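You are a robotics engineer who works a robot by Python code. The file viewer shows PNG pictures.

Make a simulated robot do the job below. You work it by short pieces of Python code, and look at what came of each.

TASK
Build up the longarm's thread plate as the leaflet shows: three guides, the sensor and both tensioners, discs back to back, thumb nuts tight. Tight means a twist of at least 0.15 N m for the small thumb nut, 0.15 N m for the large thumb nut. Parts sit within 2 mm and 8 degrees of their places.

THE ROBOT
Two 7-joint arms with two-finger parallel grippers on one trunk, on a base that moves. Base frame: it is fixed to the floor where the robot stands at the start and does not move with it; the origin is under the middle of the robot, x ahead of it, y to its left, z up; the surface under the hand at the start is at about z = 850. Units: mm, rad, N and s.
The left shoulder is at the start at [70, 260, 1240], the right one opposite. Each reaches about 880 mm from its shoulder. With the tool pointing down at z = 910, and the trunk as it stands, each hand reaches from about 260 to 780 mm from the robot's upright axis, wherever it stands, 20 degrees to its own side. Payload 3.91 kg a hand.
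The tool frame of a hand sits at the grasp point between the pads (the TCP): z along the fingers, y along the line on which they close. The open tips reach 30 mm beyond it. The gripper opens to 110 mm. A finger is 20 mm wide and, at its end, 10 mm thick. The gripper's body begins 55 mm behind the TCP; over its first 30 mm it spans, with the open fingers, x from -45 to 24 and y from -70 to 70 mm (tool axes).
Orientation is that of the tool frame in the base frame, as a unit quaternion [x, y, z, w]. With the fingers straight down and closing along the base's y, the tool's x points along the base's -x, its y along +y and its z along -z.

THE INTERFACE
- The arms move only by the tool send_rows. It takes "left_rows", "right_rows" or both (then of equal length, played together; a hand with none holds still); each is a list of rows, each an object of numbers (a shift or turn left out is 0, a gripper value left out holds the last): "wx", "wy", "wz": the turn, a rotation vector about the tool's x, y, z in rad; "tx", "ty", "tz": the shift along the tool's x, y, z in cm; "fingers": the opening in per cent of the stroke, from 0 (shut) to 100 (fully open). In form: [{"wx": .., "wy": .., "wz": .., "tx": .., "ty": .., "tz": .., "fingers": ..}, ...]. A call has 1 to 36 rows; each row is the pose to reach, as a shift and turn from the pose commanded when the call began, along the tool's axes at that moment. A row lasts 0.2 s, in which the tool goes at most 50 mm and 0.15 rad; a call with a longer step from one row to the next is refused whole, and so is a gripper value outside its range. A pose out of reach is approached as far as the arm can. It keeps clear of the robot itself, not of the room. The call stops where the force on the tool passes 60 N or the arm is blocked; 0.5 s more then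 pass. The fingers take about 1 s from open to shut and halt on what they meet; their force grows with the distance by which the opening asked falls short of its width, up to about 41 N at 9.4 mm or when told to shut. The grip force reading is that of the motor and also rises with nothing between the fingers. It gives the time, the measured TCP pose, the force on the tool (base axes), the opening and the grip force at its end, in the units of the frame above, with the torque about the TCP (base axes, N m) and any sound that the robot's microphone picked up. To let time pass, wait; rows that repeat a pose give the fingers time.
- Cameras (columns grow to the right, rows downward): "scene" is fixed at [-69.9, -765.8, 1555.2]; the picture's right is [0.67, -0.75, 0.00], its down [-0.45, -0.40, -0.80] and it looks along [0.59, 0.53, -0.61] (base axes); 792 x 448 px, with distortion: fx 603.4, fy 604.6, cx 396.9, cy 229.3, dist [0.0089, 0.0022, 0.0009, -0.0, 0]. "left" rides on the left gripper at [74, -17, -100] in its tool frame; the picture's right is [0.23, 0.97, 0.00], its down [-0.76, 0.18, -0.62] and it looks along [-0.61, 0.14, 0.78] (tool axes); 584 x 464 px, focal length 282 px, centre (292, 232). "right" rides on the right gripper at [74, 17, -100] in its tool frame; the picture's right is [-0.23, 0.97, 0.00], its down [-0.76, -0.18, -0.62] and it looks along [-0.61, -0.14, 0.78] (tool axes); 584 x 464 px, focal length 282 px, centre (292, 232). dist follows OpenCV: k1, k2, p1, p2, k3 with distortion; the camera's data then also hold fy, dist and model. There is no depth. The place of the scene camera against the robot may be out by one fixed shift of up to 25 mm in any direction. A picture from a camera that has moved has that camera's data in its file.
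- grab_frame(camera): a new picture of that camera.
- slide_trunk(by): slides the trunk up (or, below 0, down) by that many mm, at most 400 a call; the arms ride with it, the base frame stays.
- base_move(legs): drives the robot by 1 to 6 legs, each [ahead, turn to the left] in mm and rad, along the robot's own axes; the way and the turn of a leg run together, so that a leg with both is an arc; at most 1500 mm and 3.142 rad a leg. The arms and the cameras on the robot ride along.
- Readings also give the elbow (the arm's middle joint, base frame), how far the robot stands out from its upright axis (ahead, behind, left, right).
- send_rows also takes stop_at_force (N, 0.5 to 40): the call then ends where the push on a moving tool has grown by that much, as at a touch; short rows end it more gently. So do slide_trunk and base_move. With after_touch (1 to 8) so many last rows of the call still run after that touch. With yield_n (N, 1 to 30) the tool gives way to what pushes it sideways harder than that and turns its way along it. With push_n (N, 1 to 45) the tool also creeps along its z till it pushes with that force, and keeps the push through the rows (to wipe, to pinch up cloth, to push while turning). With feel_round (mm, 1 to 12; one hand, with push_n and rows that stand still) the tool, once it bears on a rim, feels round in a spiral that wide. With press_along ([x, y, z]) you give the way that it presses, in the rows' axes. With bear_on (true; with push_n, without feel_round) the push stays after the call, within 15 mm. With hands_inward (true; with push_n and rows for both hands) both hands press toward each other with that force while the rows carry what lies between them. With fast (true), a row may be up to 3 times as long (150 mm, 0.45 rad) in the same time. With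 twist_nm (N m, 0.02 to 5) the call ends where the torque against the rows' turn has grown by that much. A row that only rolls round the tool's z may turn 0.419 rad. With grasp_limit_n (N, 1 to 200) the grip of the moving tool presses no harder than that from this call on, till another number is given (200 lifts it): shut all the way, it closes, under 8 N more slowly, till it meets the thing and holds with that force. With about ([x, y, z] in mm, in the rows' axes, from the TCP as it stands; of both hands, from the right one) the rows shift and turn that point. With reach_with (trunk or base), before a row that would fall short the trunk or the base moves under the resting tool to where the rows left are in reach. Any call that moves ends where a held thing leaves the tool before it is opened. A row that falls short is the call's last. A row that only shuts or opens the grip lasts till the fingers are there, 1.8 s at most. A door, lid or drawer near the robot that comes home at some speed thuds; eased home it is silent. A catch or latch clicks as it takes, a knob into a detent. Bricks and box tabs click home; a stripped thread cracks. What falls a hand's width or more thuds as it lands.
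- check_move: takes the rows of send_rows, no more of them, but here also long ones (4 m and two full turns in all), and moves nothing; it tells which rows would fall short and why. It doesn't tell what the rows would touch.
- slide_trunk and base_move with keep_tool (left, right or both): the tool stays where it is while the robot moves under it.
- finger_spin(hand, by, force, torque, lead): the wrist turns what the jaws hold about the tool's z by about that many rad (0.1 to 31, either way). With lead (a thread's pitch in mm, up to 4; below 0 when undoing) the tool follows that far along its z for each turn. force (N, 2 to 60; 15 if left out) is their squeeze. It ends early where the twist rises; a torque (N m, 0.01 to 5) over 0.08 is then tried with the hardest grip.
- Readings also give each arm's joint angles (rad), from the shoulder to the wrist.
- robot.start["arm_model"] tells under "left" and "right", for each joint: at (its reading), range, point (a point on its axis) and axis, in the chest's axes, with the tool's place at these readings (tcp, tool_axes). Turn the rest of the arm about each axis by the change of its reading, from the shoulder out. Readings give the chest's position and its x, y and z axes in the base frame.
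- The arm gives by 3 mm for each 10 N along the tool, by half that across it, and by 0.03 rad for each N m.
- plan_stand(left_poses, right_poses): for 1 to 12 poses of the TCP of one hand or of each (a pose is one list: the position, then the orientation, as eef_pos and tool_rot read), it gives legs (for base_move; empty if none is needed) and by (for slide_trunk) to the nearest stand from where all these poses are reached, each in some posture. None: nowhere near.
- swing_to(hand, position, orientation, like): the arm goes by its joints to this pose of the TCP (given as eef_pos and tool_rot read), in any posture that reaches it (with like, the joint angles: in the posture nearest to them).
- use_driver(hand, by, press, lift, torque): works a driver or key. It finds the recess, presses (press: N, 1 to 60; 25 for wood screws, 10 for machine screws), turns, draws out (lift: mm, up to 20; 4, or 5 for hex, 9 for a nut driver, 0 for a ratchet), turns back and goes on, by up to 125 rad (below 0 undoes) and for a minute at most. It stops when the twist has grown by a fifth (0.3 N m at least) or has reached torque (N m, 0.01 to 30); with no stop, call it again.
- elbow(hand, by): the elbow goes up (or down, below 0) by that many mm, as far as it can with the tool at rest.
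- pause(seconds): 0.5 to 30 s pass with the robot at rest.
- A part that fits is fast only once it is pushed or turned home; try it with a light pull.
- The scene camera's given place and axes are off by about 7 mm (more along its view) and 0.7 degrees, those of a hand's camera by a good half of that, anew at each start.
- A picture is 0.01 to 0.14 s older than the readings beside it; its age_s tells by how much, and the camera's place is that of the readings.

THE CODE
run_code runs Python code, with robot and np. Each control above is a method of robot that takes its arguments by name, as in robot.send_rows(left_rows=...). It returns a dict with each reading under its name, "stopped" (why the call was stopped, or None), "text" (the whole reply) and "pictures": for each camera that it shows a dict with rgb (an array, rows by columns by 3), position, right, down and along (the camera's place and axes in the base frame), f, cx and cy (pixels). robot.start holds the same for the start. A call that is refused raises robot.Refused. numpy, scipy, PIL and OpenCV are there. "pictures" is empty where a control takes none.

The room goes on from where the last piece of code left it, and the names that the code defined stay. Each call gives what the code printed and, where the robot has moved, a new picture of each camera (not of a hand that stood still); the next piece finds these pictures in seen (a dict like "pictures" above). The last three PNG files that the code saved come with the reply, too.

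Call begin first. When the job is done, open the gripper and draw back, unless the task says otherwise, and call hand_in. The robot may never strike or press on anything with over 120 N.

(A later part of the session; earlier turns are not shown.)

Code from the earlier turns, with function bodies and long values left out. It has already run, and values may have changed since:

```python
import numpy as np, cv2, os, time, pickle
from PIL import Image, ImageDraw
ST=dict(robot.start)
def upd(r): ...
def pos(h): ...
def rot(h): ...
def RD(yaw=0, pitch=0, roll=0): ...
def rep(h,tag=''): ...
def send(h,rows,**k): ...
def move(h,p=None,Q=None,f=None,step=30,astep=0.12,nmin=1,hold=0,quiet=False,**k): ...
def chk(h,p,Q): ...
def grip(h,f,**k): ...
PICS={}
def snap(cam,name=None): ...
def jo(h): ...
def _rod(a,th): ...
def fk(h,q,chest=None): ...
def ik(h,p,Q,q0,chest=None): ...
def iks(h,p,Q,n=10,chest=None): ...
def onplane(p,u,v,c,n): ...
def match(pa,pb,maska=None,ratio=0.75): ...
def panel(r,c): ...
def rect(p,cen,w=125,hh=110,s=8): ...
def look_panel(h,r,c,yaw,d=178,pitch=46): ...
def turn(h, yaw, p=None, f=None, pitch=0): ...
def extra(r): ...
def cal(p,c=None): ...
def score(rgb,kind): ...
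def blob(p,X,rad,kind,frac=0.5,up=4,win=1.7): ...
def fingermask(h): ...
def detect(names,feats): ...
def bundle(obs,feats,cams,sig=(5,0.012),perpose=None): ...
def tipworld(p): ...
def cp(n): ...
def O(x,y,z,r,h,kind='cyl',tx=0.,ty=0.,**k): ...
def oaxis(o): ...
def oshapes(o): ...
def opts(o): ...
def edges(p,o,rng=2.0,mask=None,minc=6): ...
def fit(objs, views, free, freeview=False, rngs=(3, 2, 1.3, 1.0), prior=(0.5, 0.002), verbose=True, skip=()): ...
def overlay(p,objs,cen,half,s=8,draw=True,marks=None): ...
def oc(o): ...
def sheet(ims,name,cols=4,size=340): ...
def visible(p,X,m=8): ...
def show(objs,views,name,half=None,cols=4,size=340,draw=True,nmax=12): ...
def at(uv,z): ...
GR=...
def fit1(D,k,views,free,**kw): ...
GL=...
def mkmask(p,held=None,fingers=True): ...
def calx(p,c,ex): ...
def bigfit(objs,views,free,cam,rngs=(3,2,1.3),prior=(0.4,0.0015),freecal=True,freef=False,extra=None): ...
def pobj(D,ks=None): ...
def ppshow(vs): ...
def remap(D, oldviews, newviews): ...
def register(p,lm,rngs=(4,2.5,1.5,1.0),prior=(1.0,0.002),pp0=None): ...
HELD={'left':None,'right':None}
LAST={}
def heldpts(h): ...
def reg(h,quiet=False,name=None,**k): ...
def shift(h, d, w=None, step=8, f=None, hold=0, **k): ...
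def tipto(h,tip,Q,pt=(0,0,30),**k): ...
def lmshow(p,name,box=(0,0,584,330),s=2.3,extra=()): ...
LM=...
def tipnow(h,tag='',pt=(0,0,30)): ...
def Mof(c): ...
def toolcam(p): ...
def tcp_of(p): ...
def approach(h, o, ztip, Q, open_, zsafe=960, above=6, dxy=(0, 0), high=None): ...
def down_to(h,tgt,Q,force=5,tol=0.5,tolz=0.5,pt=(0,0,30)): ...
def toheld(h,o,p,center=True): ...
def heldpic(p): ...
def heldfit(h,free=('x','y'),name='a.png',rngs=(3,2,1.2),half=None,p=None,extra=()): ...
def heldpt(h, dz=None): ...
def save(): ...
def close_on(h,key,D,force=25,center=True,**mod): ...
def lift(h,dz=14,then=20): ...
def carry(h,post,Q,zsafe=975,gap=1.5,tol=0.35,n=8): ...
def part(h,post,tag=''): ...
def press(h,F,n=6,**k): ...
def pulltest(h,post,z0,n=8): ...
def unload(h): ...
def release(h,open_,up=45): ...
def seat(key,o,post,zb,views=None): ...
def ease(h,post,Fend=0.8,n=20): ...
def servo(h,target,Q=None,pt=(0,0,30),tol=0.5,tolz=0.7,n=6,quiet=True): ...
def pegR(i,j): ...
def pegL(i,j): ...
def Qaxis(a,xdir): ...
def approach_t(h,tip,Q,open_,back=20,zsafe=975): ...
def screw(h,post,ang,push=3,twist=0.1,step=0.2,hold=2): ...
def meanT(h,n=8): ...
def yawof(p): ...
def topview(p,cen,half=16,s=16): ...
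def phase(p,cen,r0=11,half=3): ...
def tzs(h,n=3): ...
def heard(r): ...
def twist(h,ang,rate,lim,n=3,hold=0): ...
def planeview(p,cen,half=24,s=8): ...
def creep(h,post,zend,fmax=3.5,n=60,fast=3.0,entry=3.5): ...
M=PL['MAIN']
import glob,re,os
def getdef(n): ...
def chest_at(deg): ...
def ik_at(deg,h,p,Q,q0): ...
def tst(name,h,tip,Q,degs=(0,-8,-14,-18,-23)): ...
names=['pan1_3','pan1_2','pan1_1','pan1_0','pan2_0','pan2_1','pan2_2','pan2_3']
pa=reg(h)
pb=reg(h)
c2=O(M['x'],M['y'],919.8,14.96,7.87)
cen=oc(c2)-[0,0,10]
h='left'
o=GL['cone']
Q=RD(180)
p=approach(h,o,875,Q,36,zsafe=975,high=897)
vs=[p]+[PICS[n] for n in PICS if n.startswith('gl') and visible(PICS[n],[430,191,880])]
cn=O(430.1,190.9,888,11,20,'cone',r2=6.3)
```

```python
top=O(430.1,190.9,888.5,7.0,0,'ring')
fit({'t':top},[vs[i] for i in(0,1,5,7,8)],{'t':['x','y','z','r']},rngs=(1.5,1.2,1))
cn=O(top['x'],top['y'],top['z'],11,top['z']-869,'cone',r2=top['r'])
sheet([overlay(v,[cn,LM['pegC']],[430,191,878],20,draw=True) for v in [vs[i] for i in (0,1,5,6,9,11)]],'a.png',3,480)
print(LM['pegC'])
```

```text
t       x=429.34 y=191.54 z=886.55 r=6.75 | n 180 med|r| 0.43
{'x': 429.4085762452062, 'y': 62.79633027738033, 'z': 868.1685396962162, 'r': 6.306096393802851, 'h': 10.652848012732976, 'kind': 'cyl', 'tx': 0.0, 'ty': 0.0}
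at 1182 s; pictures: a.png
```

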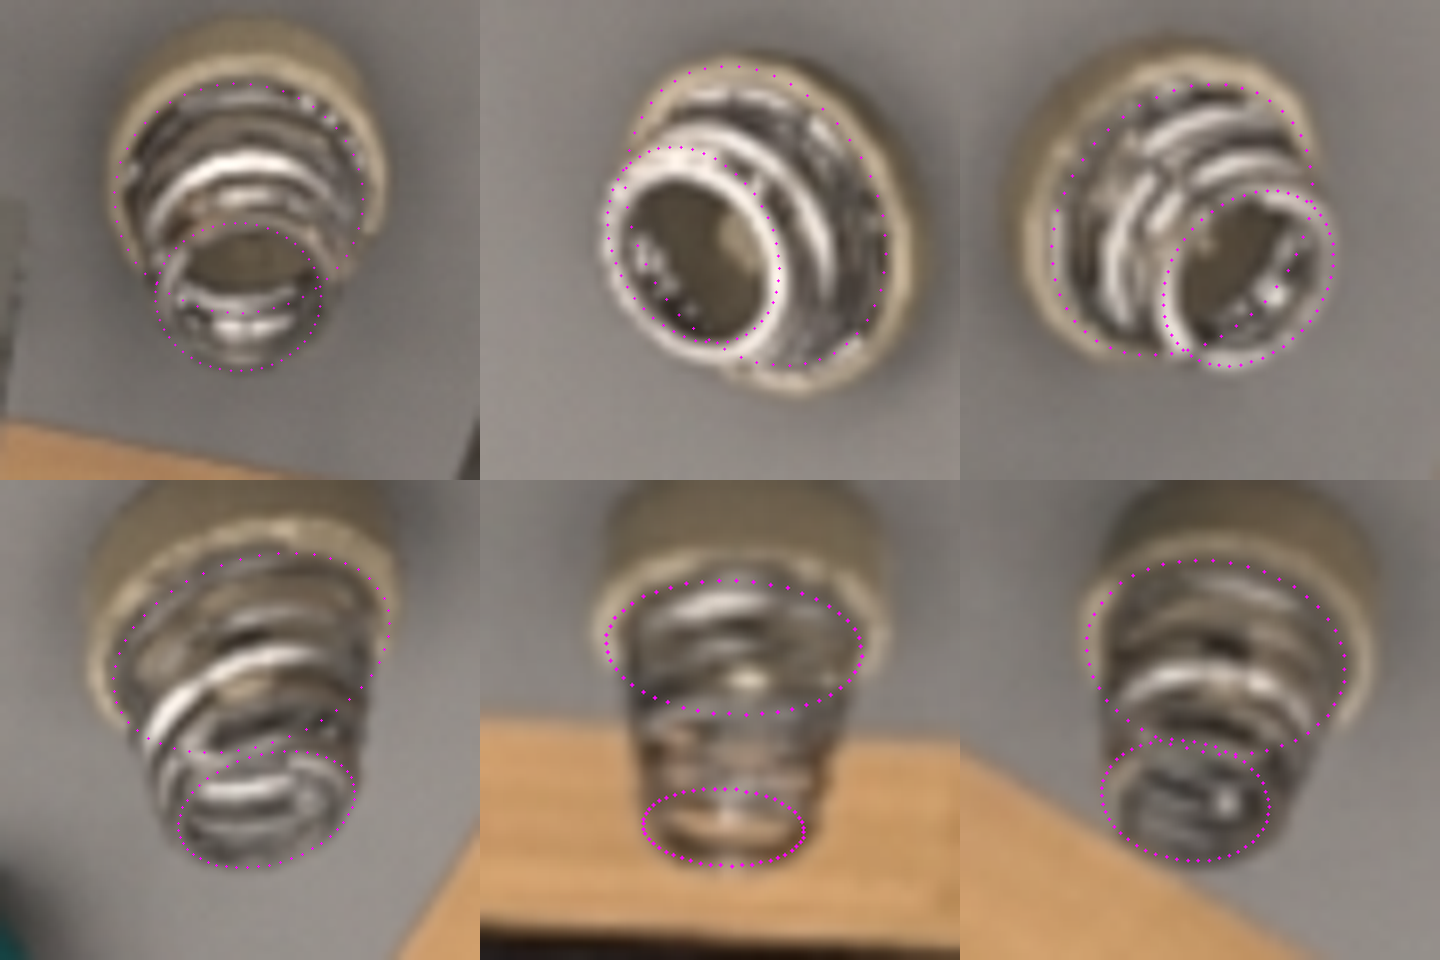

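```python
GL['cone']=O(429.7,191.2,887.2,10.5,19.0,'cone',r2=6.9);o=GL['cone']
p=down_to(h,[o['x'],o['y'],875.0],Q)
if p is not None:
    close_on(h,'cone',GL,14)
    HELD[h].update(tx=0.,ty=0.)
    lift(h,14,20)
    heldfit(h,())
    print(HELD[h])
```

```text
servo 1 err [-0.14  0.41 -0.1 ] ang [-0.06 -0.06  0.02] med 0.22 n 384 8
closed left t 1186.9 p [430.4 191.7 904.5] ypr [-180.     0.1   -0.1] F [-0.6  0.  -0.1] T [ 0.   -0.02 -0.01] w 19.1 gf 11.5 stop None
reg tip [430.39 191.   874.42] corr [ 0.05 -0.76 -0.08] tilt [-0.12  0.04] med 0.22 n 362 8
held as grasped {'x': np.float64(0.72), 'y': np.float64(-0.21), 'z': np.float64(-17.22), 'tx': np.float64(0.0), 'ty': np.float64(-0.0)}
lifted left t 1188.4 p [428.4 191.5 917.7] ypr [-180.   -0.    0.] F [-0.1 -0.1 -0.7] T [-0.01 -0.02 -0.02] w 19.1 gf 11.8 stop None
{'x': np.float64(0.7169172924704136), 'y': 0.0, 'z': np.float64(-17.220985078989774), 'r': 10.5, 'h': 19.0, 'kind': 'cone', 'tx': 0.0, 'ty': 0.0, 'r2': 6.9}
at 1189 s; pictures: scene, left, a.png
```

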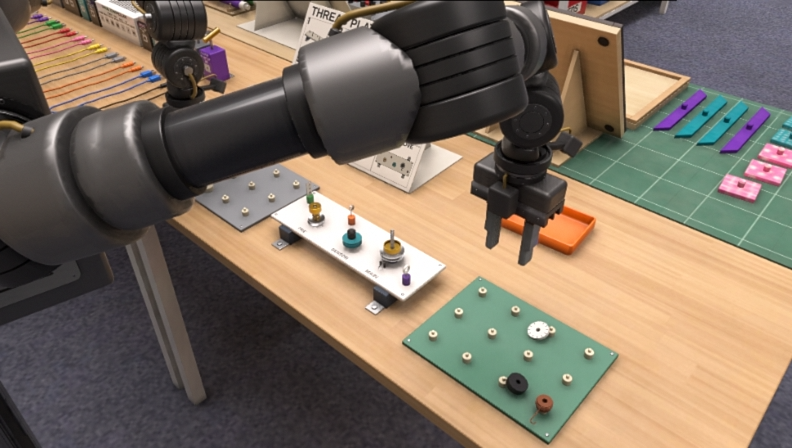

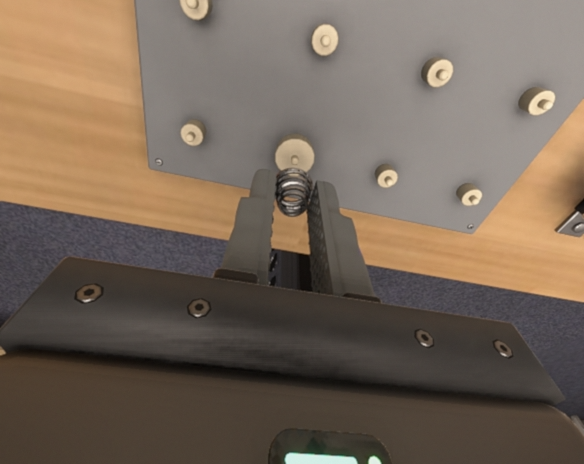

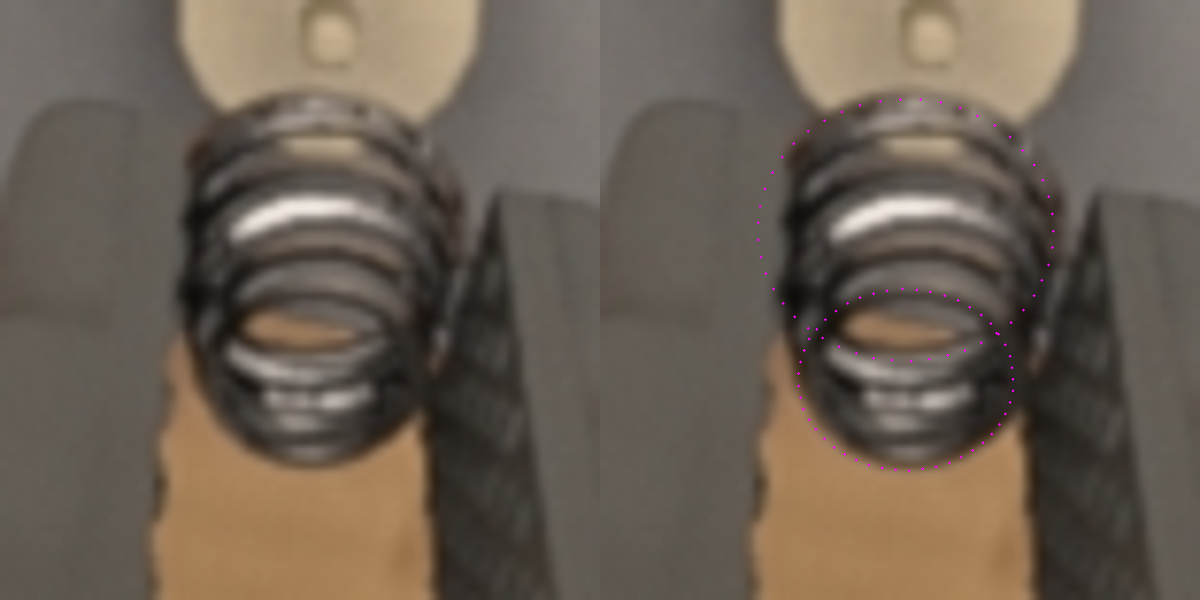

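```python
HELD[h].update(x=0.9,y=0.3)
shift(h,[0,0,95],step=15)
turn('right',180,[530,-440,1060],f=42)
r=upd(robot.base_move(legs=[[0,-0.172]]));extra(r);print(ST['chest axes'][0],ST['chest position'],ST['left_grip_width'])
for hh in('left','right'): reg(hh,rngs=(6,4,2.5,1.5,1),prior=(2,0.003))
Q=RD(177)
print(ik('left',np.array([M['x'],M['y'],1015.]),Q,jo('left')),ik('left',np.array([M['x'],M['y'],950.]),Q,jo('left')))
```

```text
right t 1192.4 p [ 529.4 -440.8 1062.6] ypr [-179.9   -0.1   -0.1] F [ 0.4 -0.2 -0.2] T [0.01 0.01 0.  ] w 42.0 gf 0.0 stop None
[0.9209, -0.3898, -0.0001] [0.6, 1.3, 1256.2] 19.1
reg tip [ 454.93  115.29 1002.37] corr [ 1.29 -1.47  1.07] tilt [-0.04  0.05] med 0.15 n 402 12
reg tip [ 445.88 -525.38 1032.74] corr [-0.56 -1.79 -0.06] tilt [ 0.06 -0.16] med 0.18 n 718 20
(array([ 1.84, -0.23, -2.03,  1.15, -1.19,  0.45,  0.17]), np.float64(2.7847474288855413e-13), np.float64(0.17508132574693258)) (array([ 1.68, -0.23, -2.01,  1.07, -1.21,  0.31,  0.11]), np.float64(3.26540580689313e-13), np.float64(0.16930984815417838))
at 1194 s; pictures: scene, right, left
```

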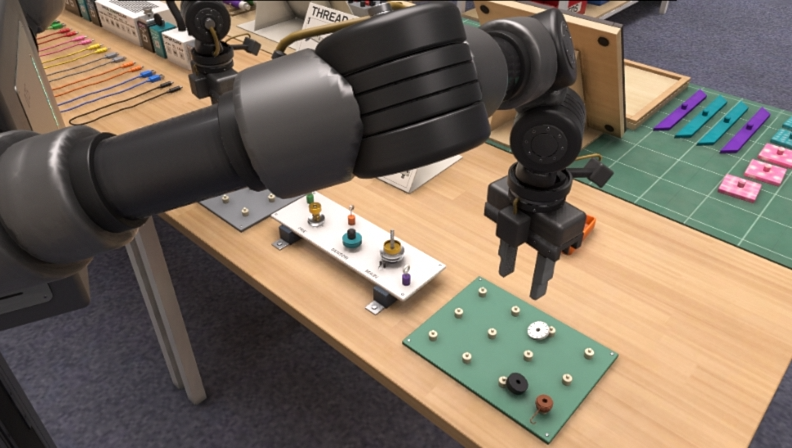

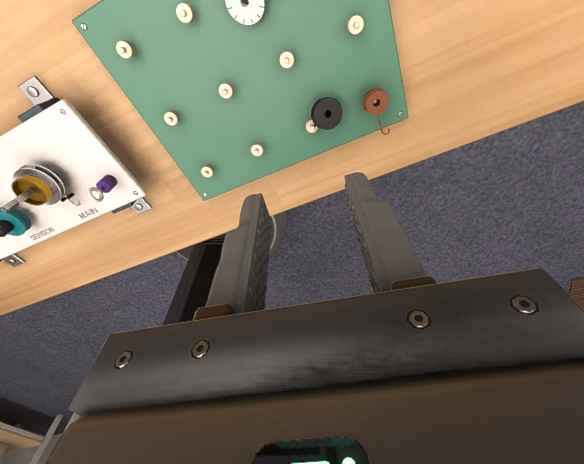

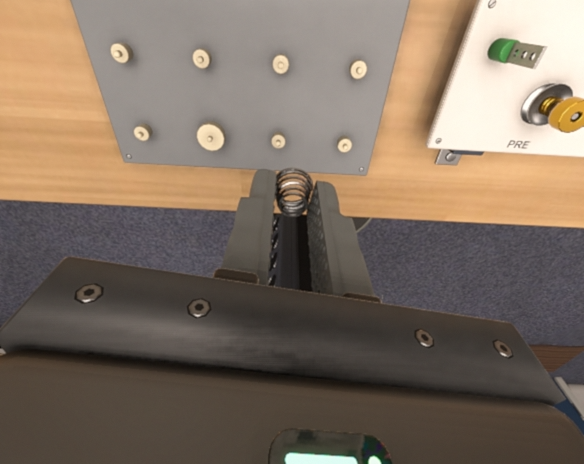

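```python
p=carry(h,M,Q,zsafe=988,gap=1.5,tol=0.5)
part(h,M)
ok=creep(h,M,914.6,fmax=2.2,entry=3)
heldfit(h,(),half=26)
```

```text
left t 1197.2 p [ 497.2 -260.  1019.3] ypr [177.1  -0.1  -0.1] F [-0.1 -0.1 -0.3] T [ 0.   -0.03 -0.05] w 19.1 gf 11.9 stop None
  servo 1 err [-0.07 -0.3  -0.56] ang [ 0.04  0.13 -0.08] med 0.23 n 799 19
  servo 1 err [-0.42 -0.02 -0.67] ang [ 0.02  0.14 -0.08] med 0.25 n 753 18
 off [0.41 0.03] bottom z 952.87 (below top -2.16) F [ 0.3  0.5 -0.7] w 19.0 med 0.25 18
creep True steps 19 max F [1.3 1.6 0.8]
end off [ 0.06 -0.4 ] bottom z 914.42 (below top 36.29) F [-1.3 -0.2  0. ] w 19.0 med 0.26 15
at 1213 s; pictures: scene, left, a.png
```

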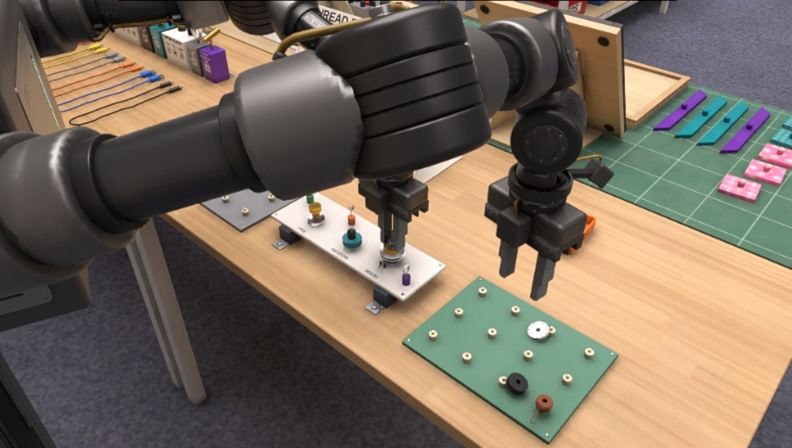

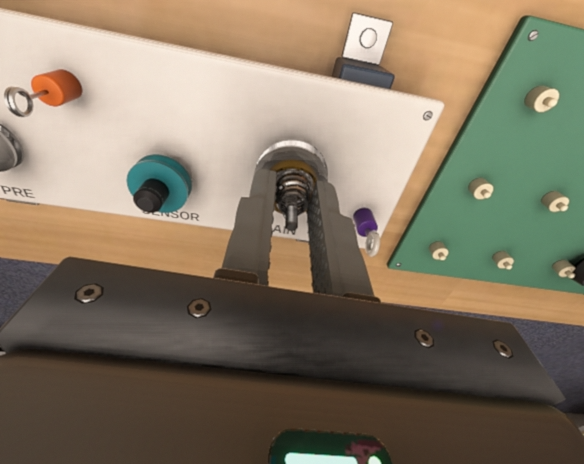

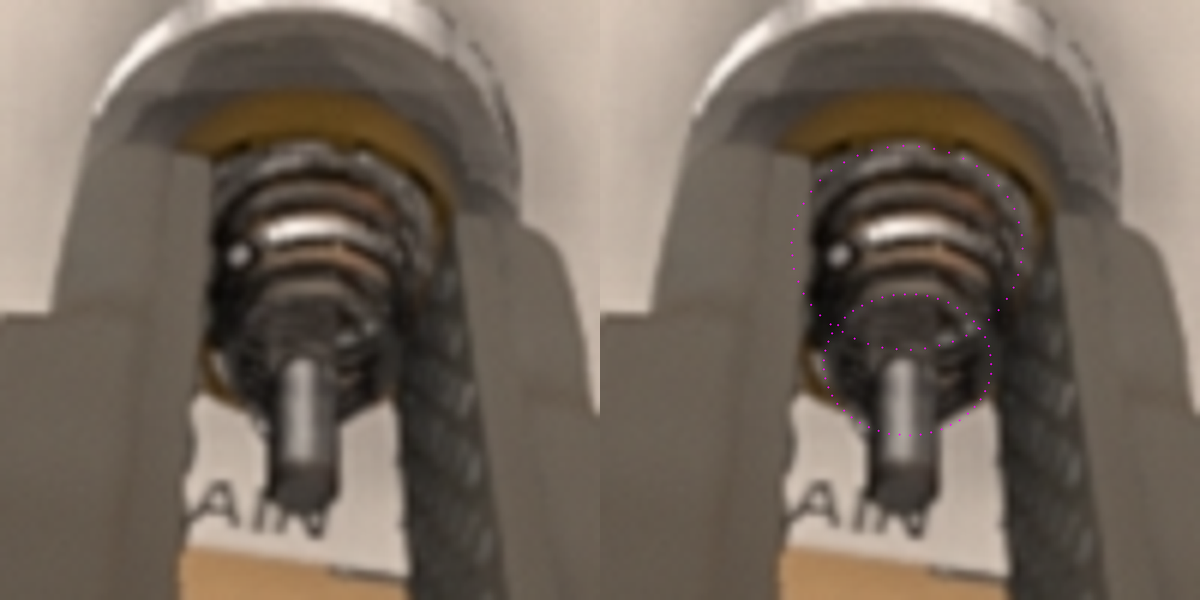

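```python
release(h,30,50)
LM['MAIN']=dict(M,h=M['z']-937)
pa=reg(h)
shift(h,[0,0,20],step=20)
turn(h,180,[490,-160,1020],f=36)
pb=reg(h);pc=reg('right')
top=O(M['x'],M['y'],931.8,6.9,0,'ring')
cn=O(M['x'],M['y'],932,10.5,19,'cone',r2=6.9)
sheet([overlay(v,[cn],[M['x'],M['y'],926],26,draw=dr) for dr in(False,True) for v in(pa,pb,pc)],'a.png',3,480)
```

```text
reg tip [ 497.21 -258.41  970.  ] corr [-0.65 -0.61 -0.4 ] tilt [0.1  0.01] med 0.26 n 811 19
 left t 1218.6 p [ 489.3 -161.4 1022.3] ypr [-179.9   -0.1    0.2] F [0.5 0.  0. ] T [ 0.   -0.01 -0.01] w 36.0 gf 0.1 stop None
reg tip [ 488.7  -161.37  991.29] corr [-0.66  0.15 -1.01] tilt [ 0.   -0.36] med 0.27 n 762 20
reg tip [ 445.51 -526.5  1032.25] corr [-1.34 -0.17  0.55] tilt [ 0.05 -0.12] med 0.18 n 701 20
at 1219 s; pictures: scene, left, a.png
```

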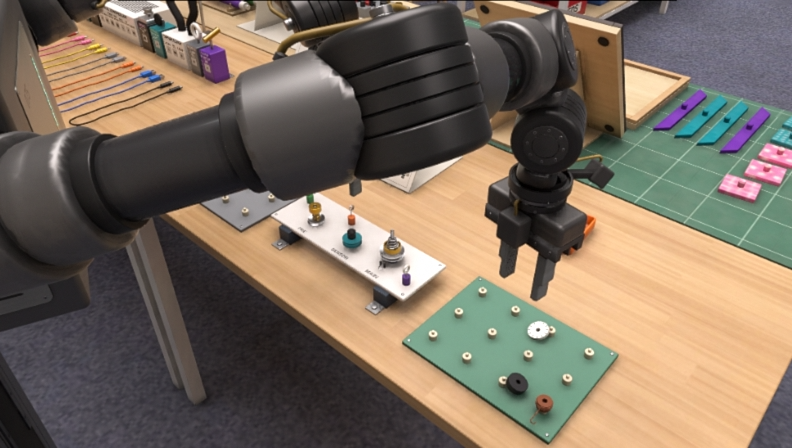

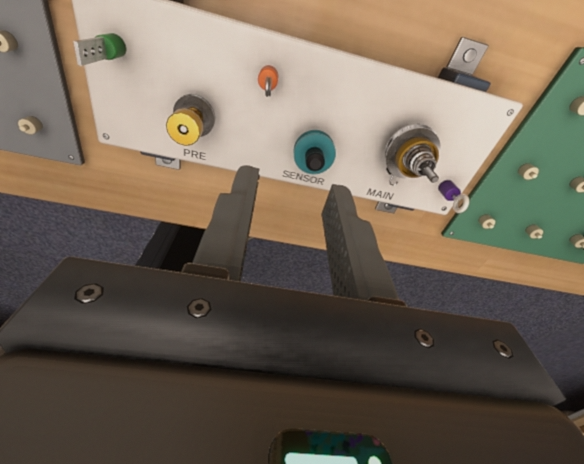

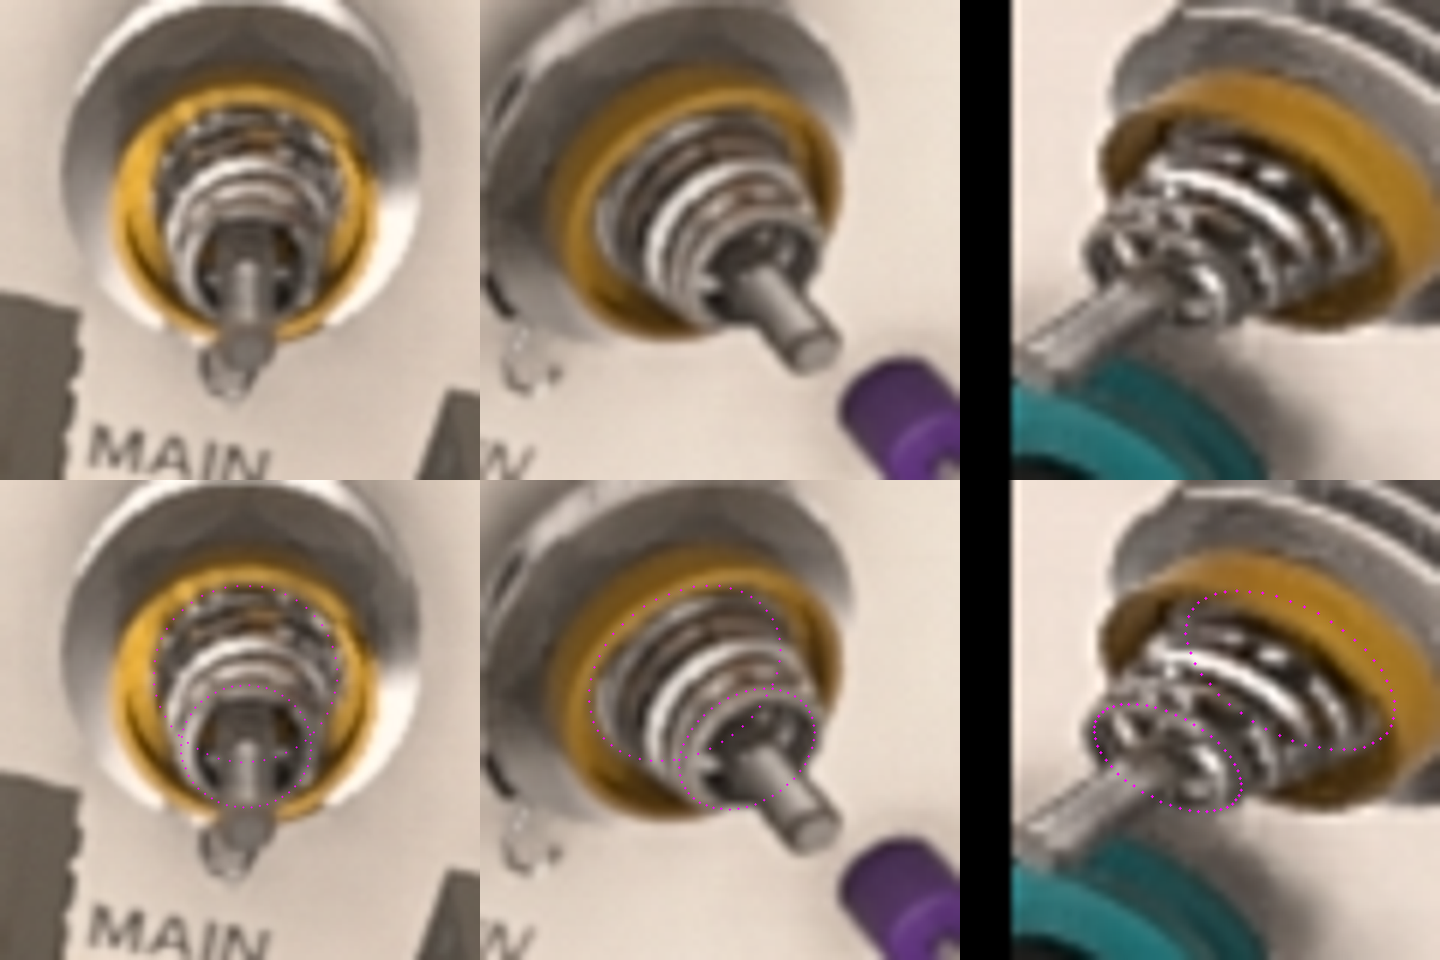

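```python
turn('left',180,[500,110,1050],f=36);save()
r=upd(robot.base_move(legs=[[0,0.175]]));extra(r);print(ST['chest axes'][0])
for hh in('left','right'): reg(hh,rngs=(6,4,2.5,1.5,1),prior=(2,0.003))
h='right';o=GR['dial']
dv=[]
for yaw,xy in((180,(520,-520)),(135,(530,-500)),(90,(540,-490))):
    turn(h,yaw,[xy[0],xy[1],945],f=44);dv.append(reg(h))
dv.append(PICS['cupA'])
sheet([overlay(v,[o],oc(o),30,draw=False) for v in dv],'a.png',2,560)
```

```text
left t 1221.0 p [ 501.7  110.7 1046.8] ypr [180.    0.3   0.2] F [ 0.  -0.2 -1.1] T [-0.04  0.01  0.02] w 36.0 gf 0.0 stop None
[0.9749, -0.2228, -0.0001]
reg tip [ 475.03  196.07 1016.13] corr [ 0.11 -1.35  0.43] tilt [-0.28 -0.13] med 0.14 n 491 16
reg tip [ 531.11 -438.45 1033.24] corr [ 0.95 -1.87  0.74] tilt [ 0.07 -0.23] med 0.19 n 886 24
 right t 1224.0 p [ 520.6 -523.3  944.8] ypr [180.   -0.1  -0.1] F [-0.6  0.  -0.6] T [-0.04 -0.01  0.03] w 44.3 gf 0.1 stop None
reg tip [ 520.98 -524.38  914.45] corr [ 0.32 -1.14 -0.35] tilt [0.08 0.16] med 0.17 n 583 14
 right t 1225.6 p [ 532.1 -499.6  944.6] ypr [135.  -0.   0.] F [-0.6 -1.   0.1] T [-0.03 -0.02 -0.02] w 44.3 gf 0.3 stop None
reg tip [ 530.74 -499.35  914.54] corr [-1.36  0.25 -0.06] tilt [ 0.09 -0.02] med 0.19 n 537 12
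 right t 1227.4 p [ 538.4 -488.3  945.2] ypr [90.  -0.2  0. ] F [-0.4 -0.4  0.8] T [ 0.01 -0.01  0.  ] w 44.3 gf 0.1 stop None
reg tip [ 537.76 -489.76  915.16] corr [-0.64 -1.38 -0.04] tilt [ 0.01 -0.09] med 0.18 n 451 10
at 1227 s; pictures: scene, right, left, a.png
```

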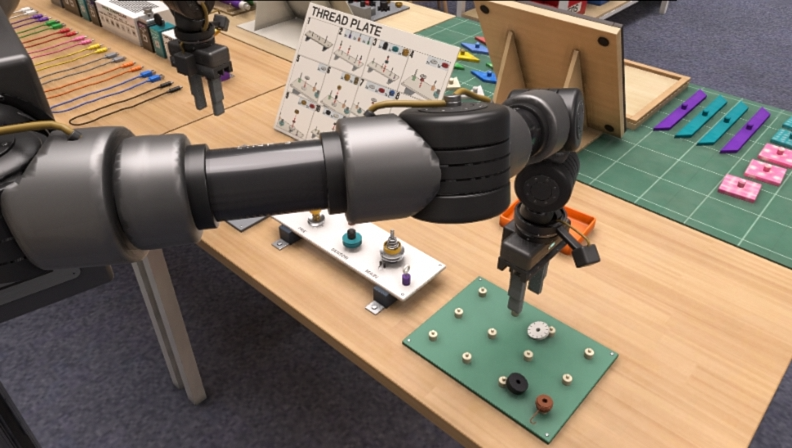

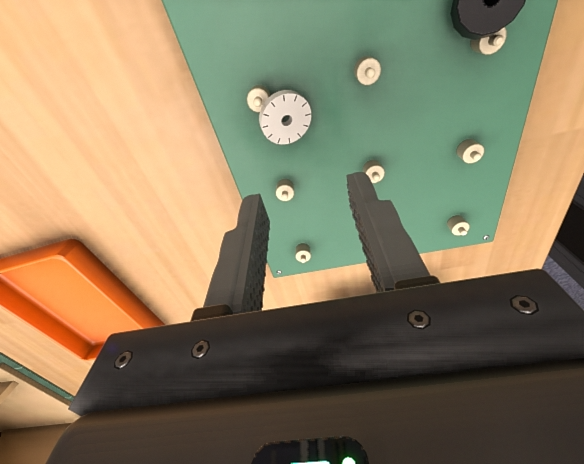

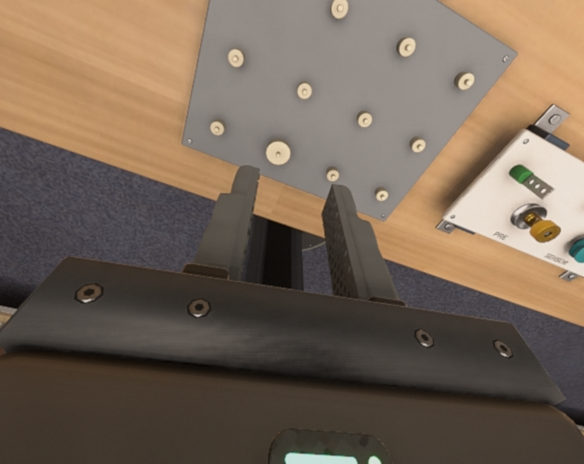

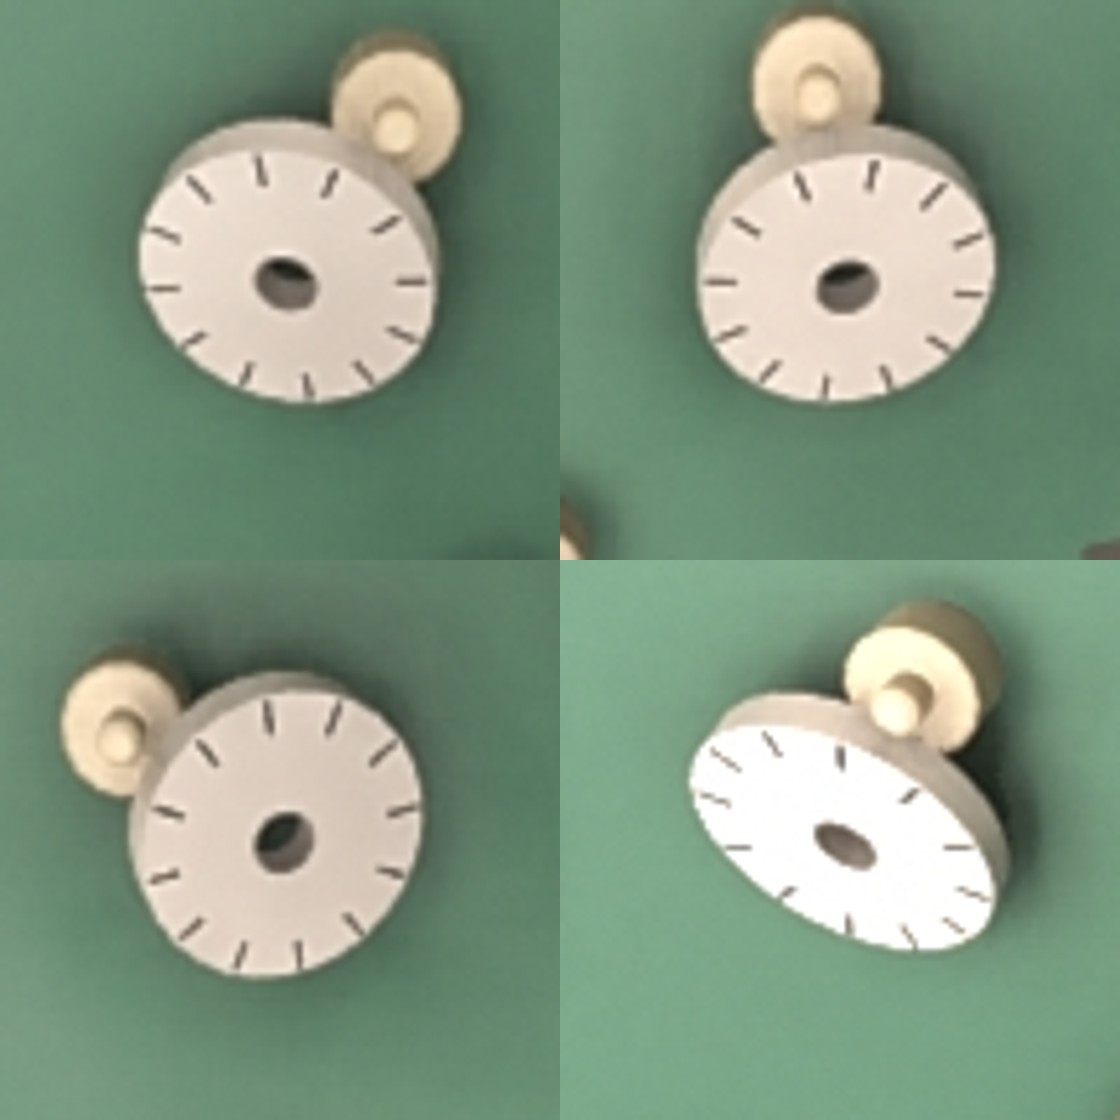

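```python
d=dict(GR['dial']);d.update(kind='cyl',h=4.6)
fit({'d':d},dv,{'d':['x','y','z','r','h','tx','ty','rh']},rngs=(1.5,1.2,1))
sheet([overlay(v,[d],oc(d),22) for v in dv],'a.png',2,500)
a=oaxis(d);low=a[:2]/np.linalg.norm(a[:2]);print(a,np.degrees(np.arccos(a[2])),np.degrees(np.arctan2(low[1],low[0])))
print('lowest z',d['z']-d['r']*np.linalg.norm(a[:2])-d['h']*a[2])
def corners(tip,Q,w):
    return np.array([np.array(tip)+Q.apply([sx*10,sy*(w/2+t),0]) for sx in(-1,1) for sy in(-1,1) for t in(0,10)])
for nm,xd in(('cam low',low),('cam high',-low)):
    Qd=Qaxis(a,xd)
    for dep in(2.5,3,3.5,4):
        C=corners(oc(d)-a*dep,Qd,44);print(nm,dep,'min z',C[:,2].min())
    tst(nm,'right',oc(d)-a*3,Qd,degs=(-13,))
print(corners(oc(d)-a*3,Qd,44))
```

```text
d       x=541.55 y=-518.55 z=868.10 r=15.99 h=5.05 tx=-0.265 ty=0.241 rh=3.36 | n 319 med|r| 0.13
[-0.27  0.24  0.93] 20.984376184539848 137.76850276185198
lowest z 857.6585017479694
cam low 2.5 min z 862.1806909323458
cam low 3 min z 861.7138518753083
cam low 3.5 min z 861.2470128182707
cam low 4 min z 860.7801737612332
cam low -13: e66.6 m0.00 [ 1.81  0.44 -2.57  1.46 -0.61 -0.06 -3.  ]
cam high 2.5 min z 862.1806909323458
cam high 3 min z 861.7138518753083
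cam high 3.5 min z 861.2470128182707
cam high 4 min z 860.7801737612332
cam high -13: e0.0 m0.31 [ 1.42  0.68 -1.72  1.35 -1.16 -0.4  -0.42]
[[ 550.22 -496.71  861.71]
 [ 556.94 -489.3   861.71]
 [ 520.64 -529.29  861.71]
 [ 513.92 -536.69  861.71]
 [ 564.04 -509.26  868.88]
 [ 570.76 -501.86  868.88]
 [ 534.47 -541.84  868.88]
 [ 527.75 -549.24  868.88]]
at 1227 s; pictures: a.png
```

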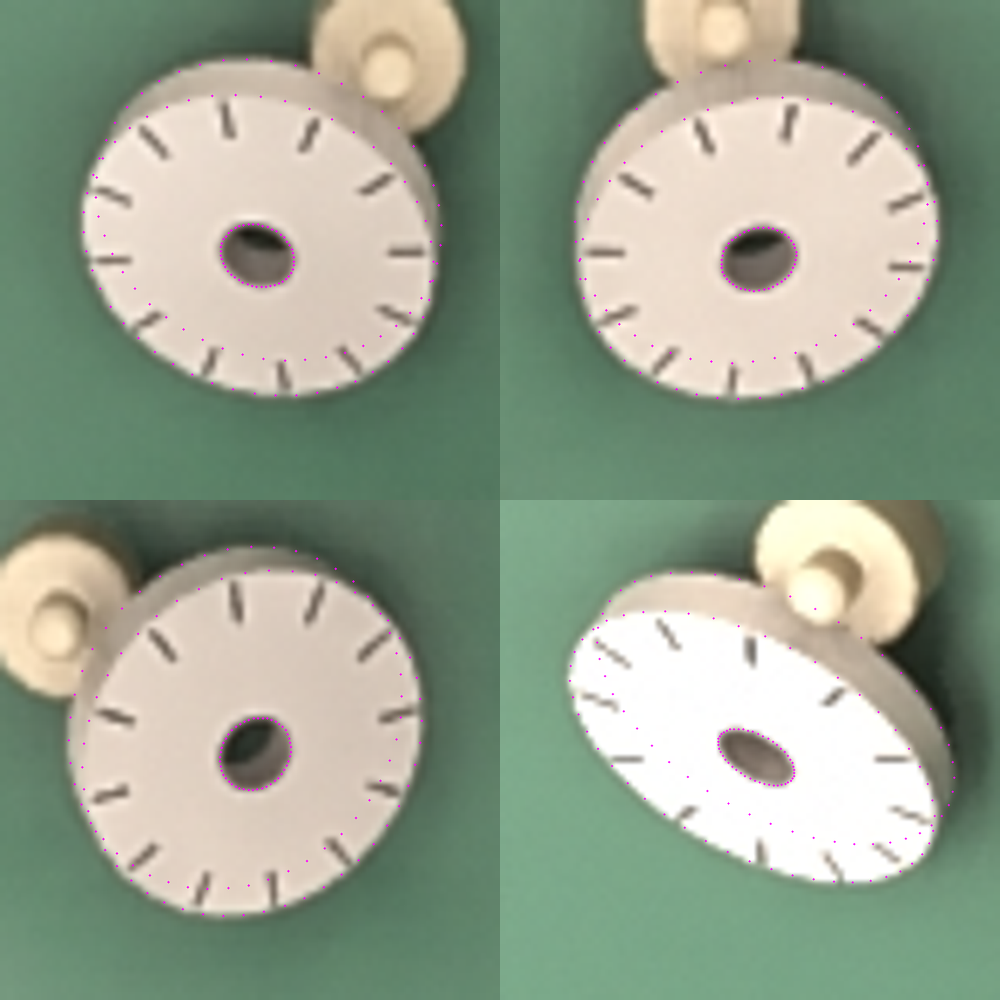

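```python
GR['dial']=d;LM['dial']=dict(d)
Qd=Qaxis(a,-low);tip=oc(d)-a*4.2
p=approach_t(h,tip,Qd,44,back=18,zsafe=915)
p=down_to(h,tip,Qd)
lmshow(LAST[h],'a.png',box=(150,50,470,300),s=3.5)
```

```text
right t 1229.0 p [ 539.8 -516.2  944.1] ypr [137.8   0.3   0.1] F [ 0.2  0.3 -0.2] T [-0.01 -0.04 -0.02] w 44.3 gf 0.1 stop None
 right t 1231.4 p [ 527.6 -508.3  912.9] ypr [138.  -21.    0.2] F [ 0.2 -0.4  0. ] T [0.   0.   0.03] w 44.3 gf 0.1 stop None
  servo 1 err [ 0.28 -0.53 -0.17] ang [ 0.12  0.04 -0.08] med 0.19 n 352 7
  servo 2 err [0.07 0.39 0.11] ang [ 0.1   0.03 -0.11] med 0.21 n 282 6
at 1235 s; pictures: scene, right, a.png
```

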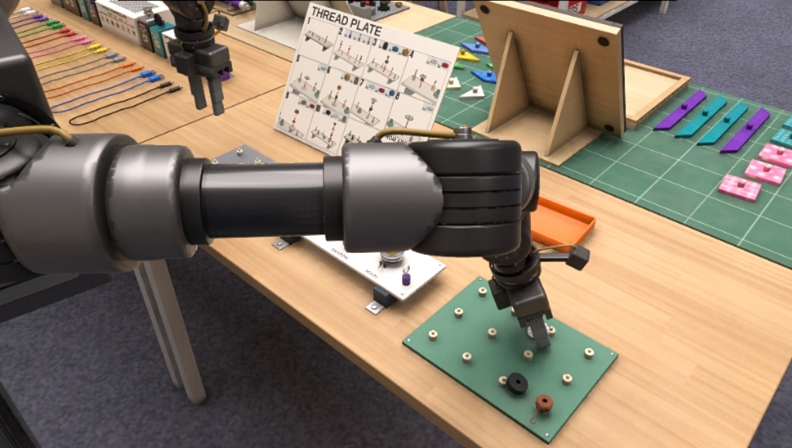

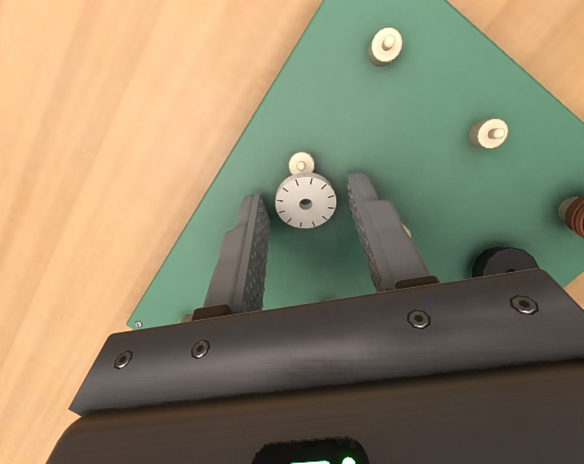

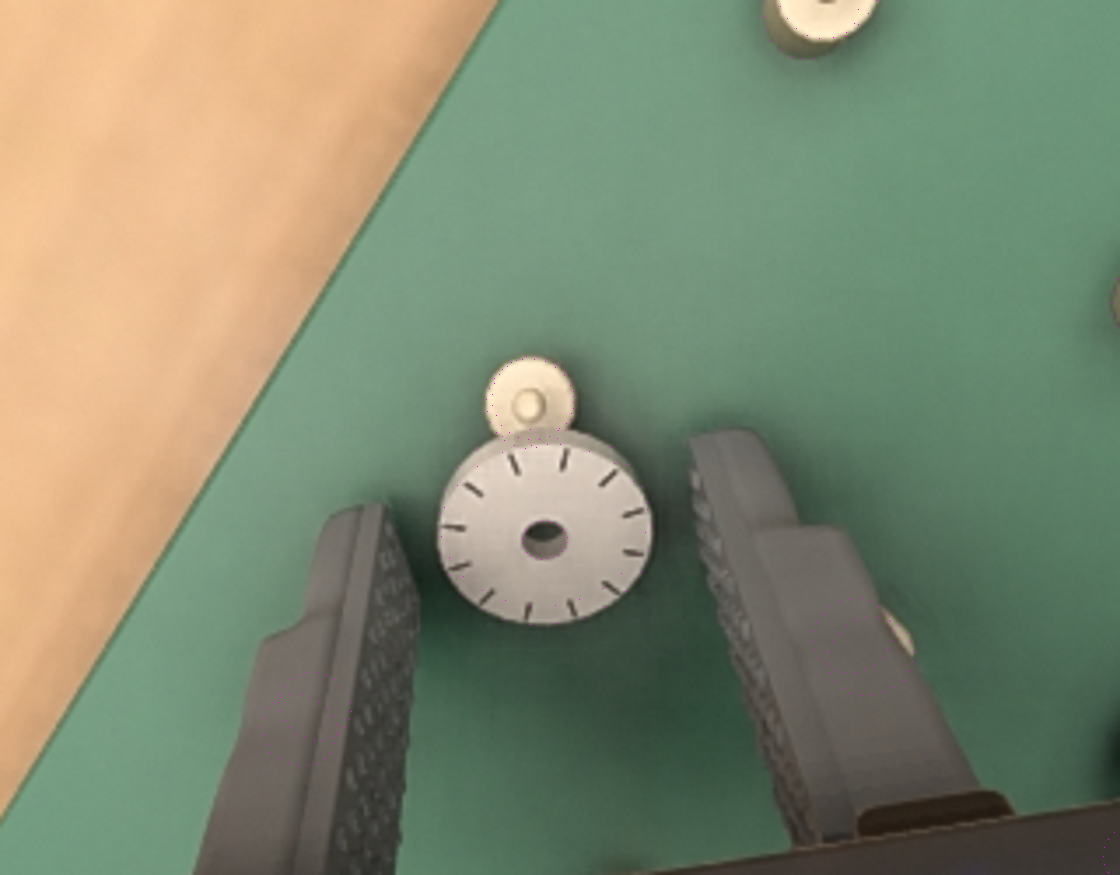

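```python
close_on(h,'dial',GR,22)
r=shift(h,a*14,step=2.5,stop_at_force=6);rep(h,'lifted');extra(r)
if not r['stopped']: shift(h,[0,0,30],step=8)
HELD[h].update(tx=0.,ty=0.)
heldfit(h,('x','y','tx','ty'));print(HELD[h])
```

```text
closed right t 1236.1 p [ 534.8 -512.1  891.8] ypr [138.2 -21.    0.6] F [-0.5  0.3  0.1] T [ 0.    0.01 -0.03] w 28.8 gf 20.6 stop None
reg tip [ 542.84 -519.66  864.56] corr [ 0.26 -0.16  0.77] tilt [ 15.   -14.18] med 0.24 n 205 5
held as grasped {'x': np.float64(0.32), 'y': np.float64(0.07), 'z': np.float64(-26.09), 'tx': np.float64(-0.0), 'ty': np.float64(0.01)}
lifted right t 1237.7 p [ 531.1 -508.5  905.2] ypr [138.2 -21.1   0.5] F [-0.4  0.3  0.1] T [-0.02 -0.01  0.02] w 28.8 gf 20.2 stop None
held    x=0.55 y=0.04 tx=-0.003 ty=-0.018 | n 62 med|r| 0.15
{'x': 0.5503334122890442, 'y': 0.03528053388041416, 'z': np.float64(-26.08934927570893), 'r': 15.989299412124682, 'h': 5.04621052616918, 'kind': 'cyl', 'tx': -0.0029852473183739916, 'ty': -0.018251984379110808, 'rh': 3.3585821648647385}
at 1239 s; pictures: scene, right, a.png
```

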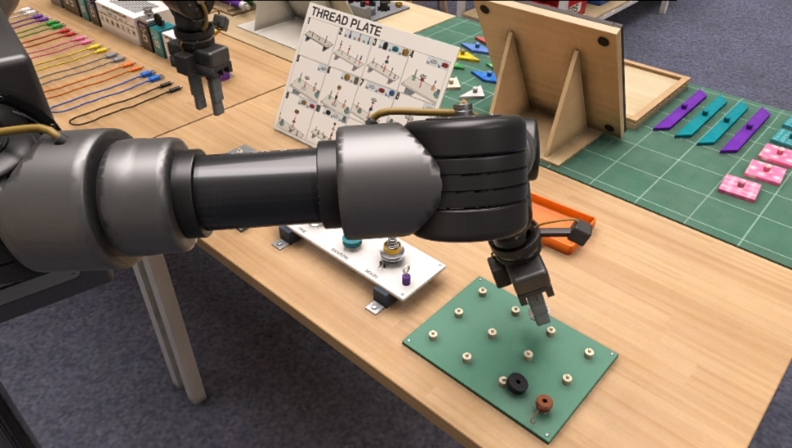

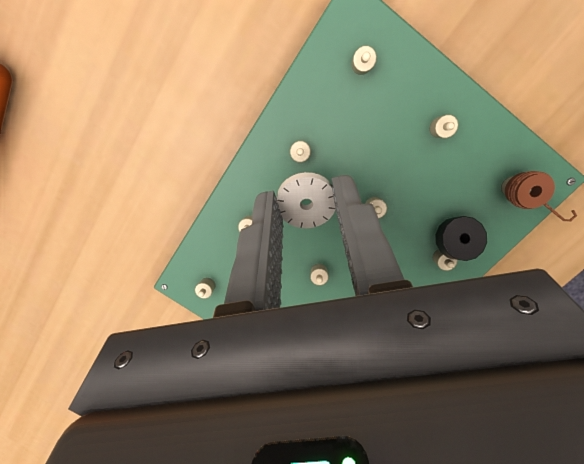

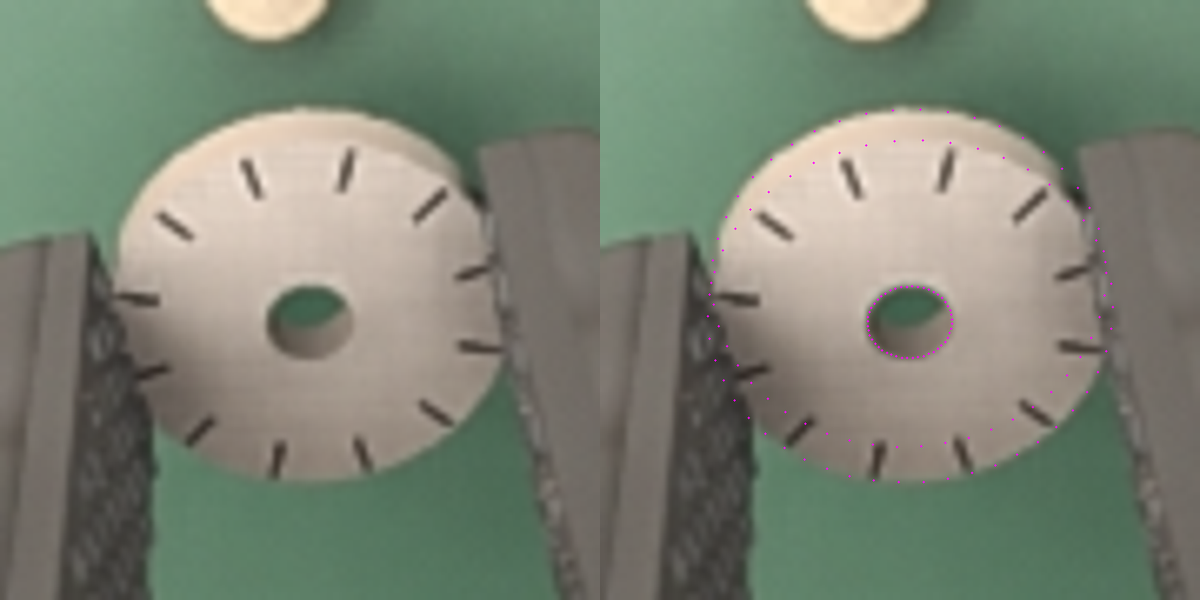

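```python
HELD[h].update(tx=0.,ty=0.);heldfit(h,('x','y'))
shift(h,[0,0,40],step=15)
move(h,pos(h)+[0,0,30],RD(138))
Q=RD(177)
p=carry(h,M,Q,zsafe=982,gap=1.5)
part(h,M)
ok=creep(h,M,933.0,fmax=2.5,fast=1.5)
lmshow(LAST[h],'a.png',box=(180,90,440,290),s=4)
```

```text
held    x=0.57 y=0.05 | n 62 med|r| 0.14
 right t 1241.3 p [ 530.6 -509.2 1005.8] ypr [138.1  -0.1  -0.1] F [ 0.7  0.6 -0.1] T [-0.01  0.01 -0.01] w 28.8 gf 19.9 stop None
 right t 1244.3 p [ 495.7 -258.9 1014.7] ypr [176.8   0.   -0.1] F [-0.1  1.2  0.2] T [ 0.04 -0.01  0.02] w 28.8 gf 20.5 stop None
  servo 1 err [-0.47 -0.56 -0.45] ang [-0.13 -0.04 -0.13] med 0.23 n 659 16
  servo 8 err [-0.13 -0.66 -0.22] ang [-0.13  0.04 -0.15] med 0.21 n 642 16
 off [0.14 0.66] bottom z 952.42 (below top -1.71) F [-0.3  0.2 -0.3] w 28.8 med 0.23 16
creep False steps 18 max F [1.2 0.9 3.7]
end off [-0.05  0.01] bottom z 933.78 (below top 16.93) F [-0.7 -0.5  3.7] w 28.8 med 0.23 15
at 1261 s; pictures: scene, right, a.png
```

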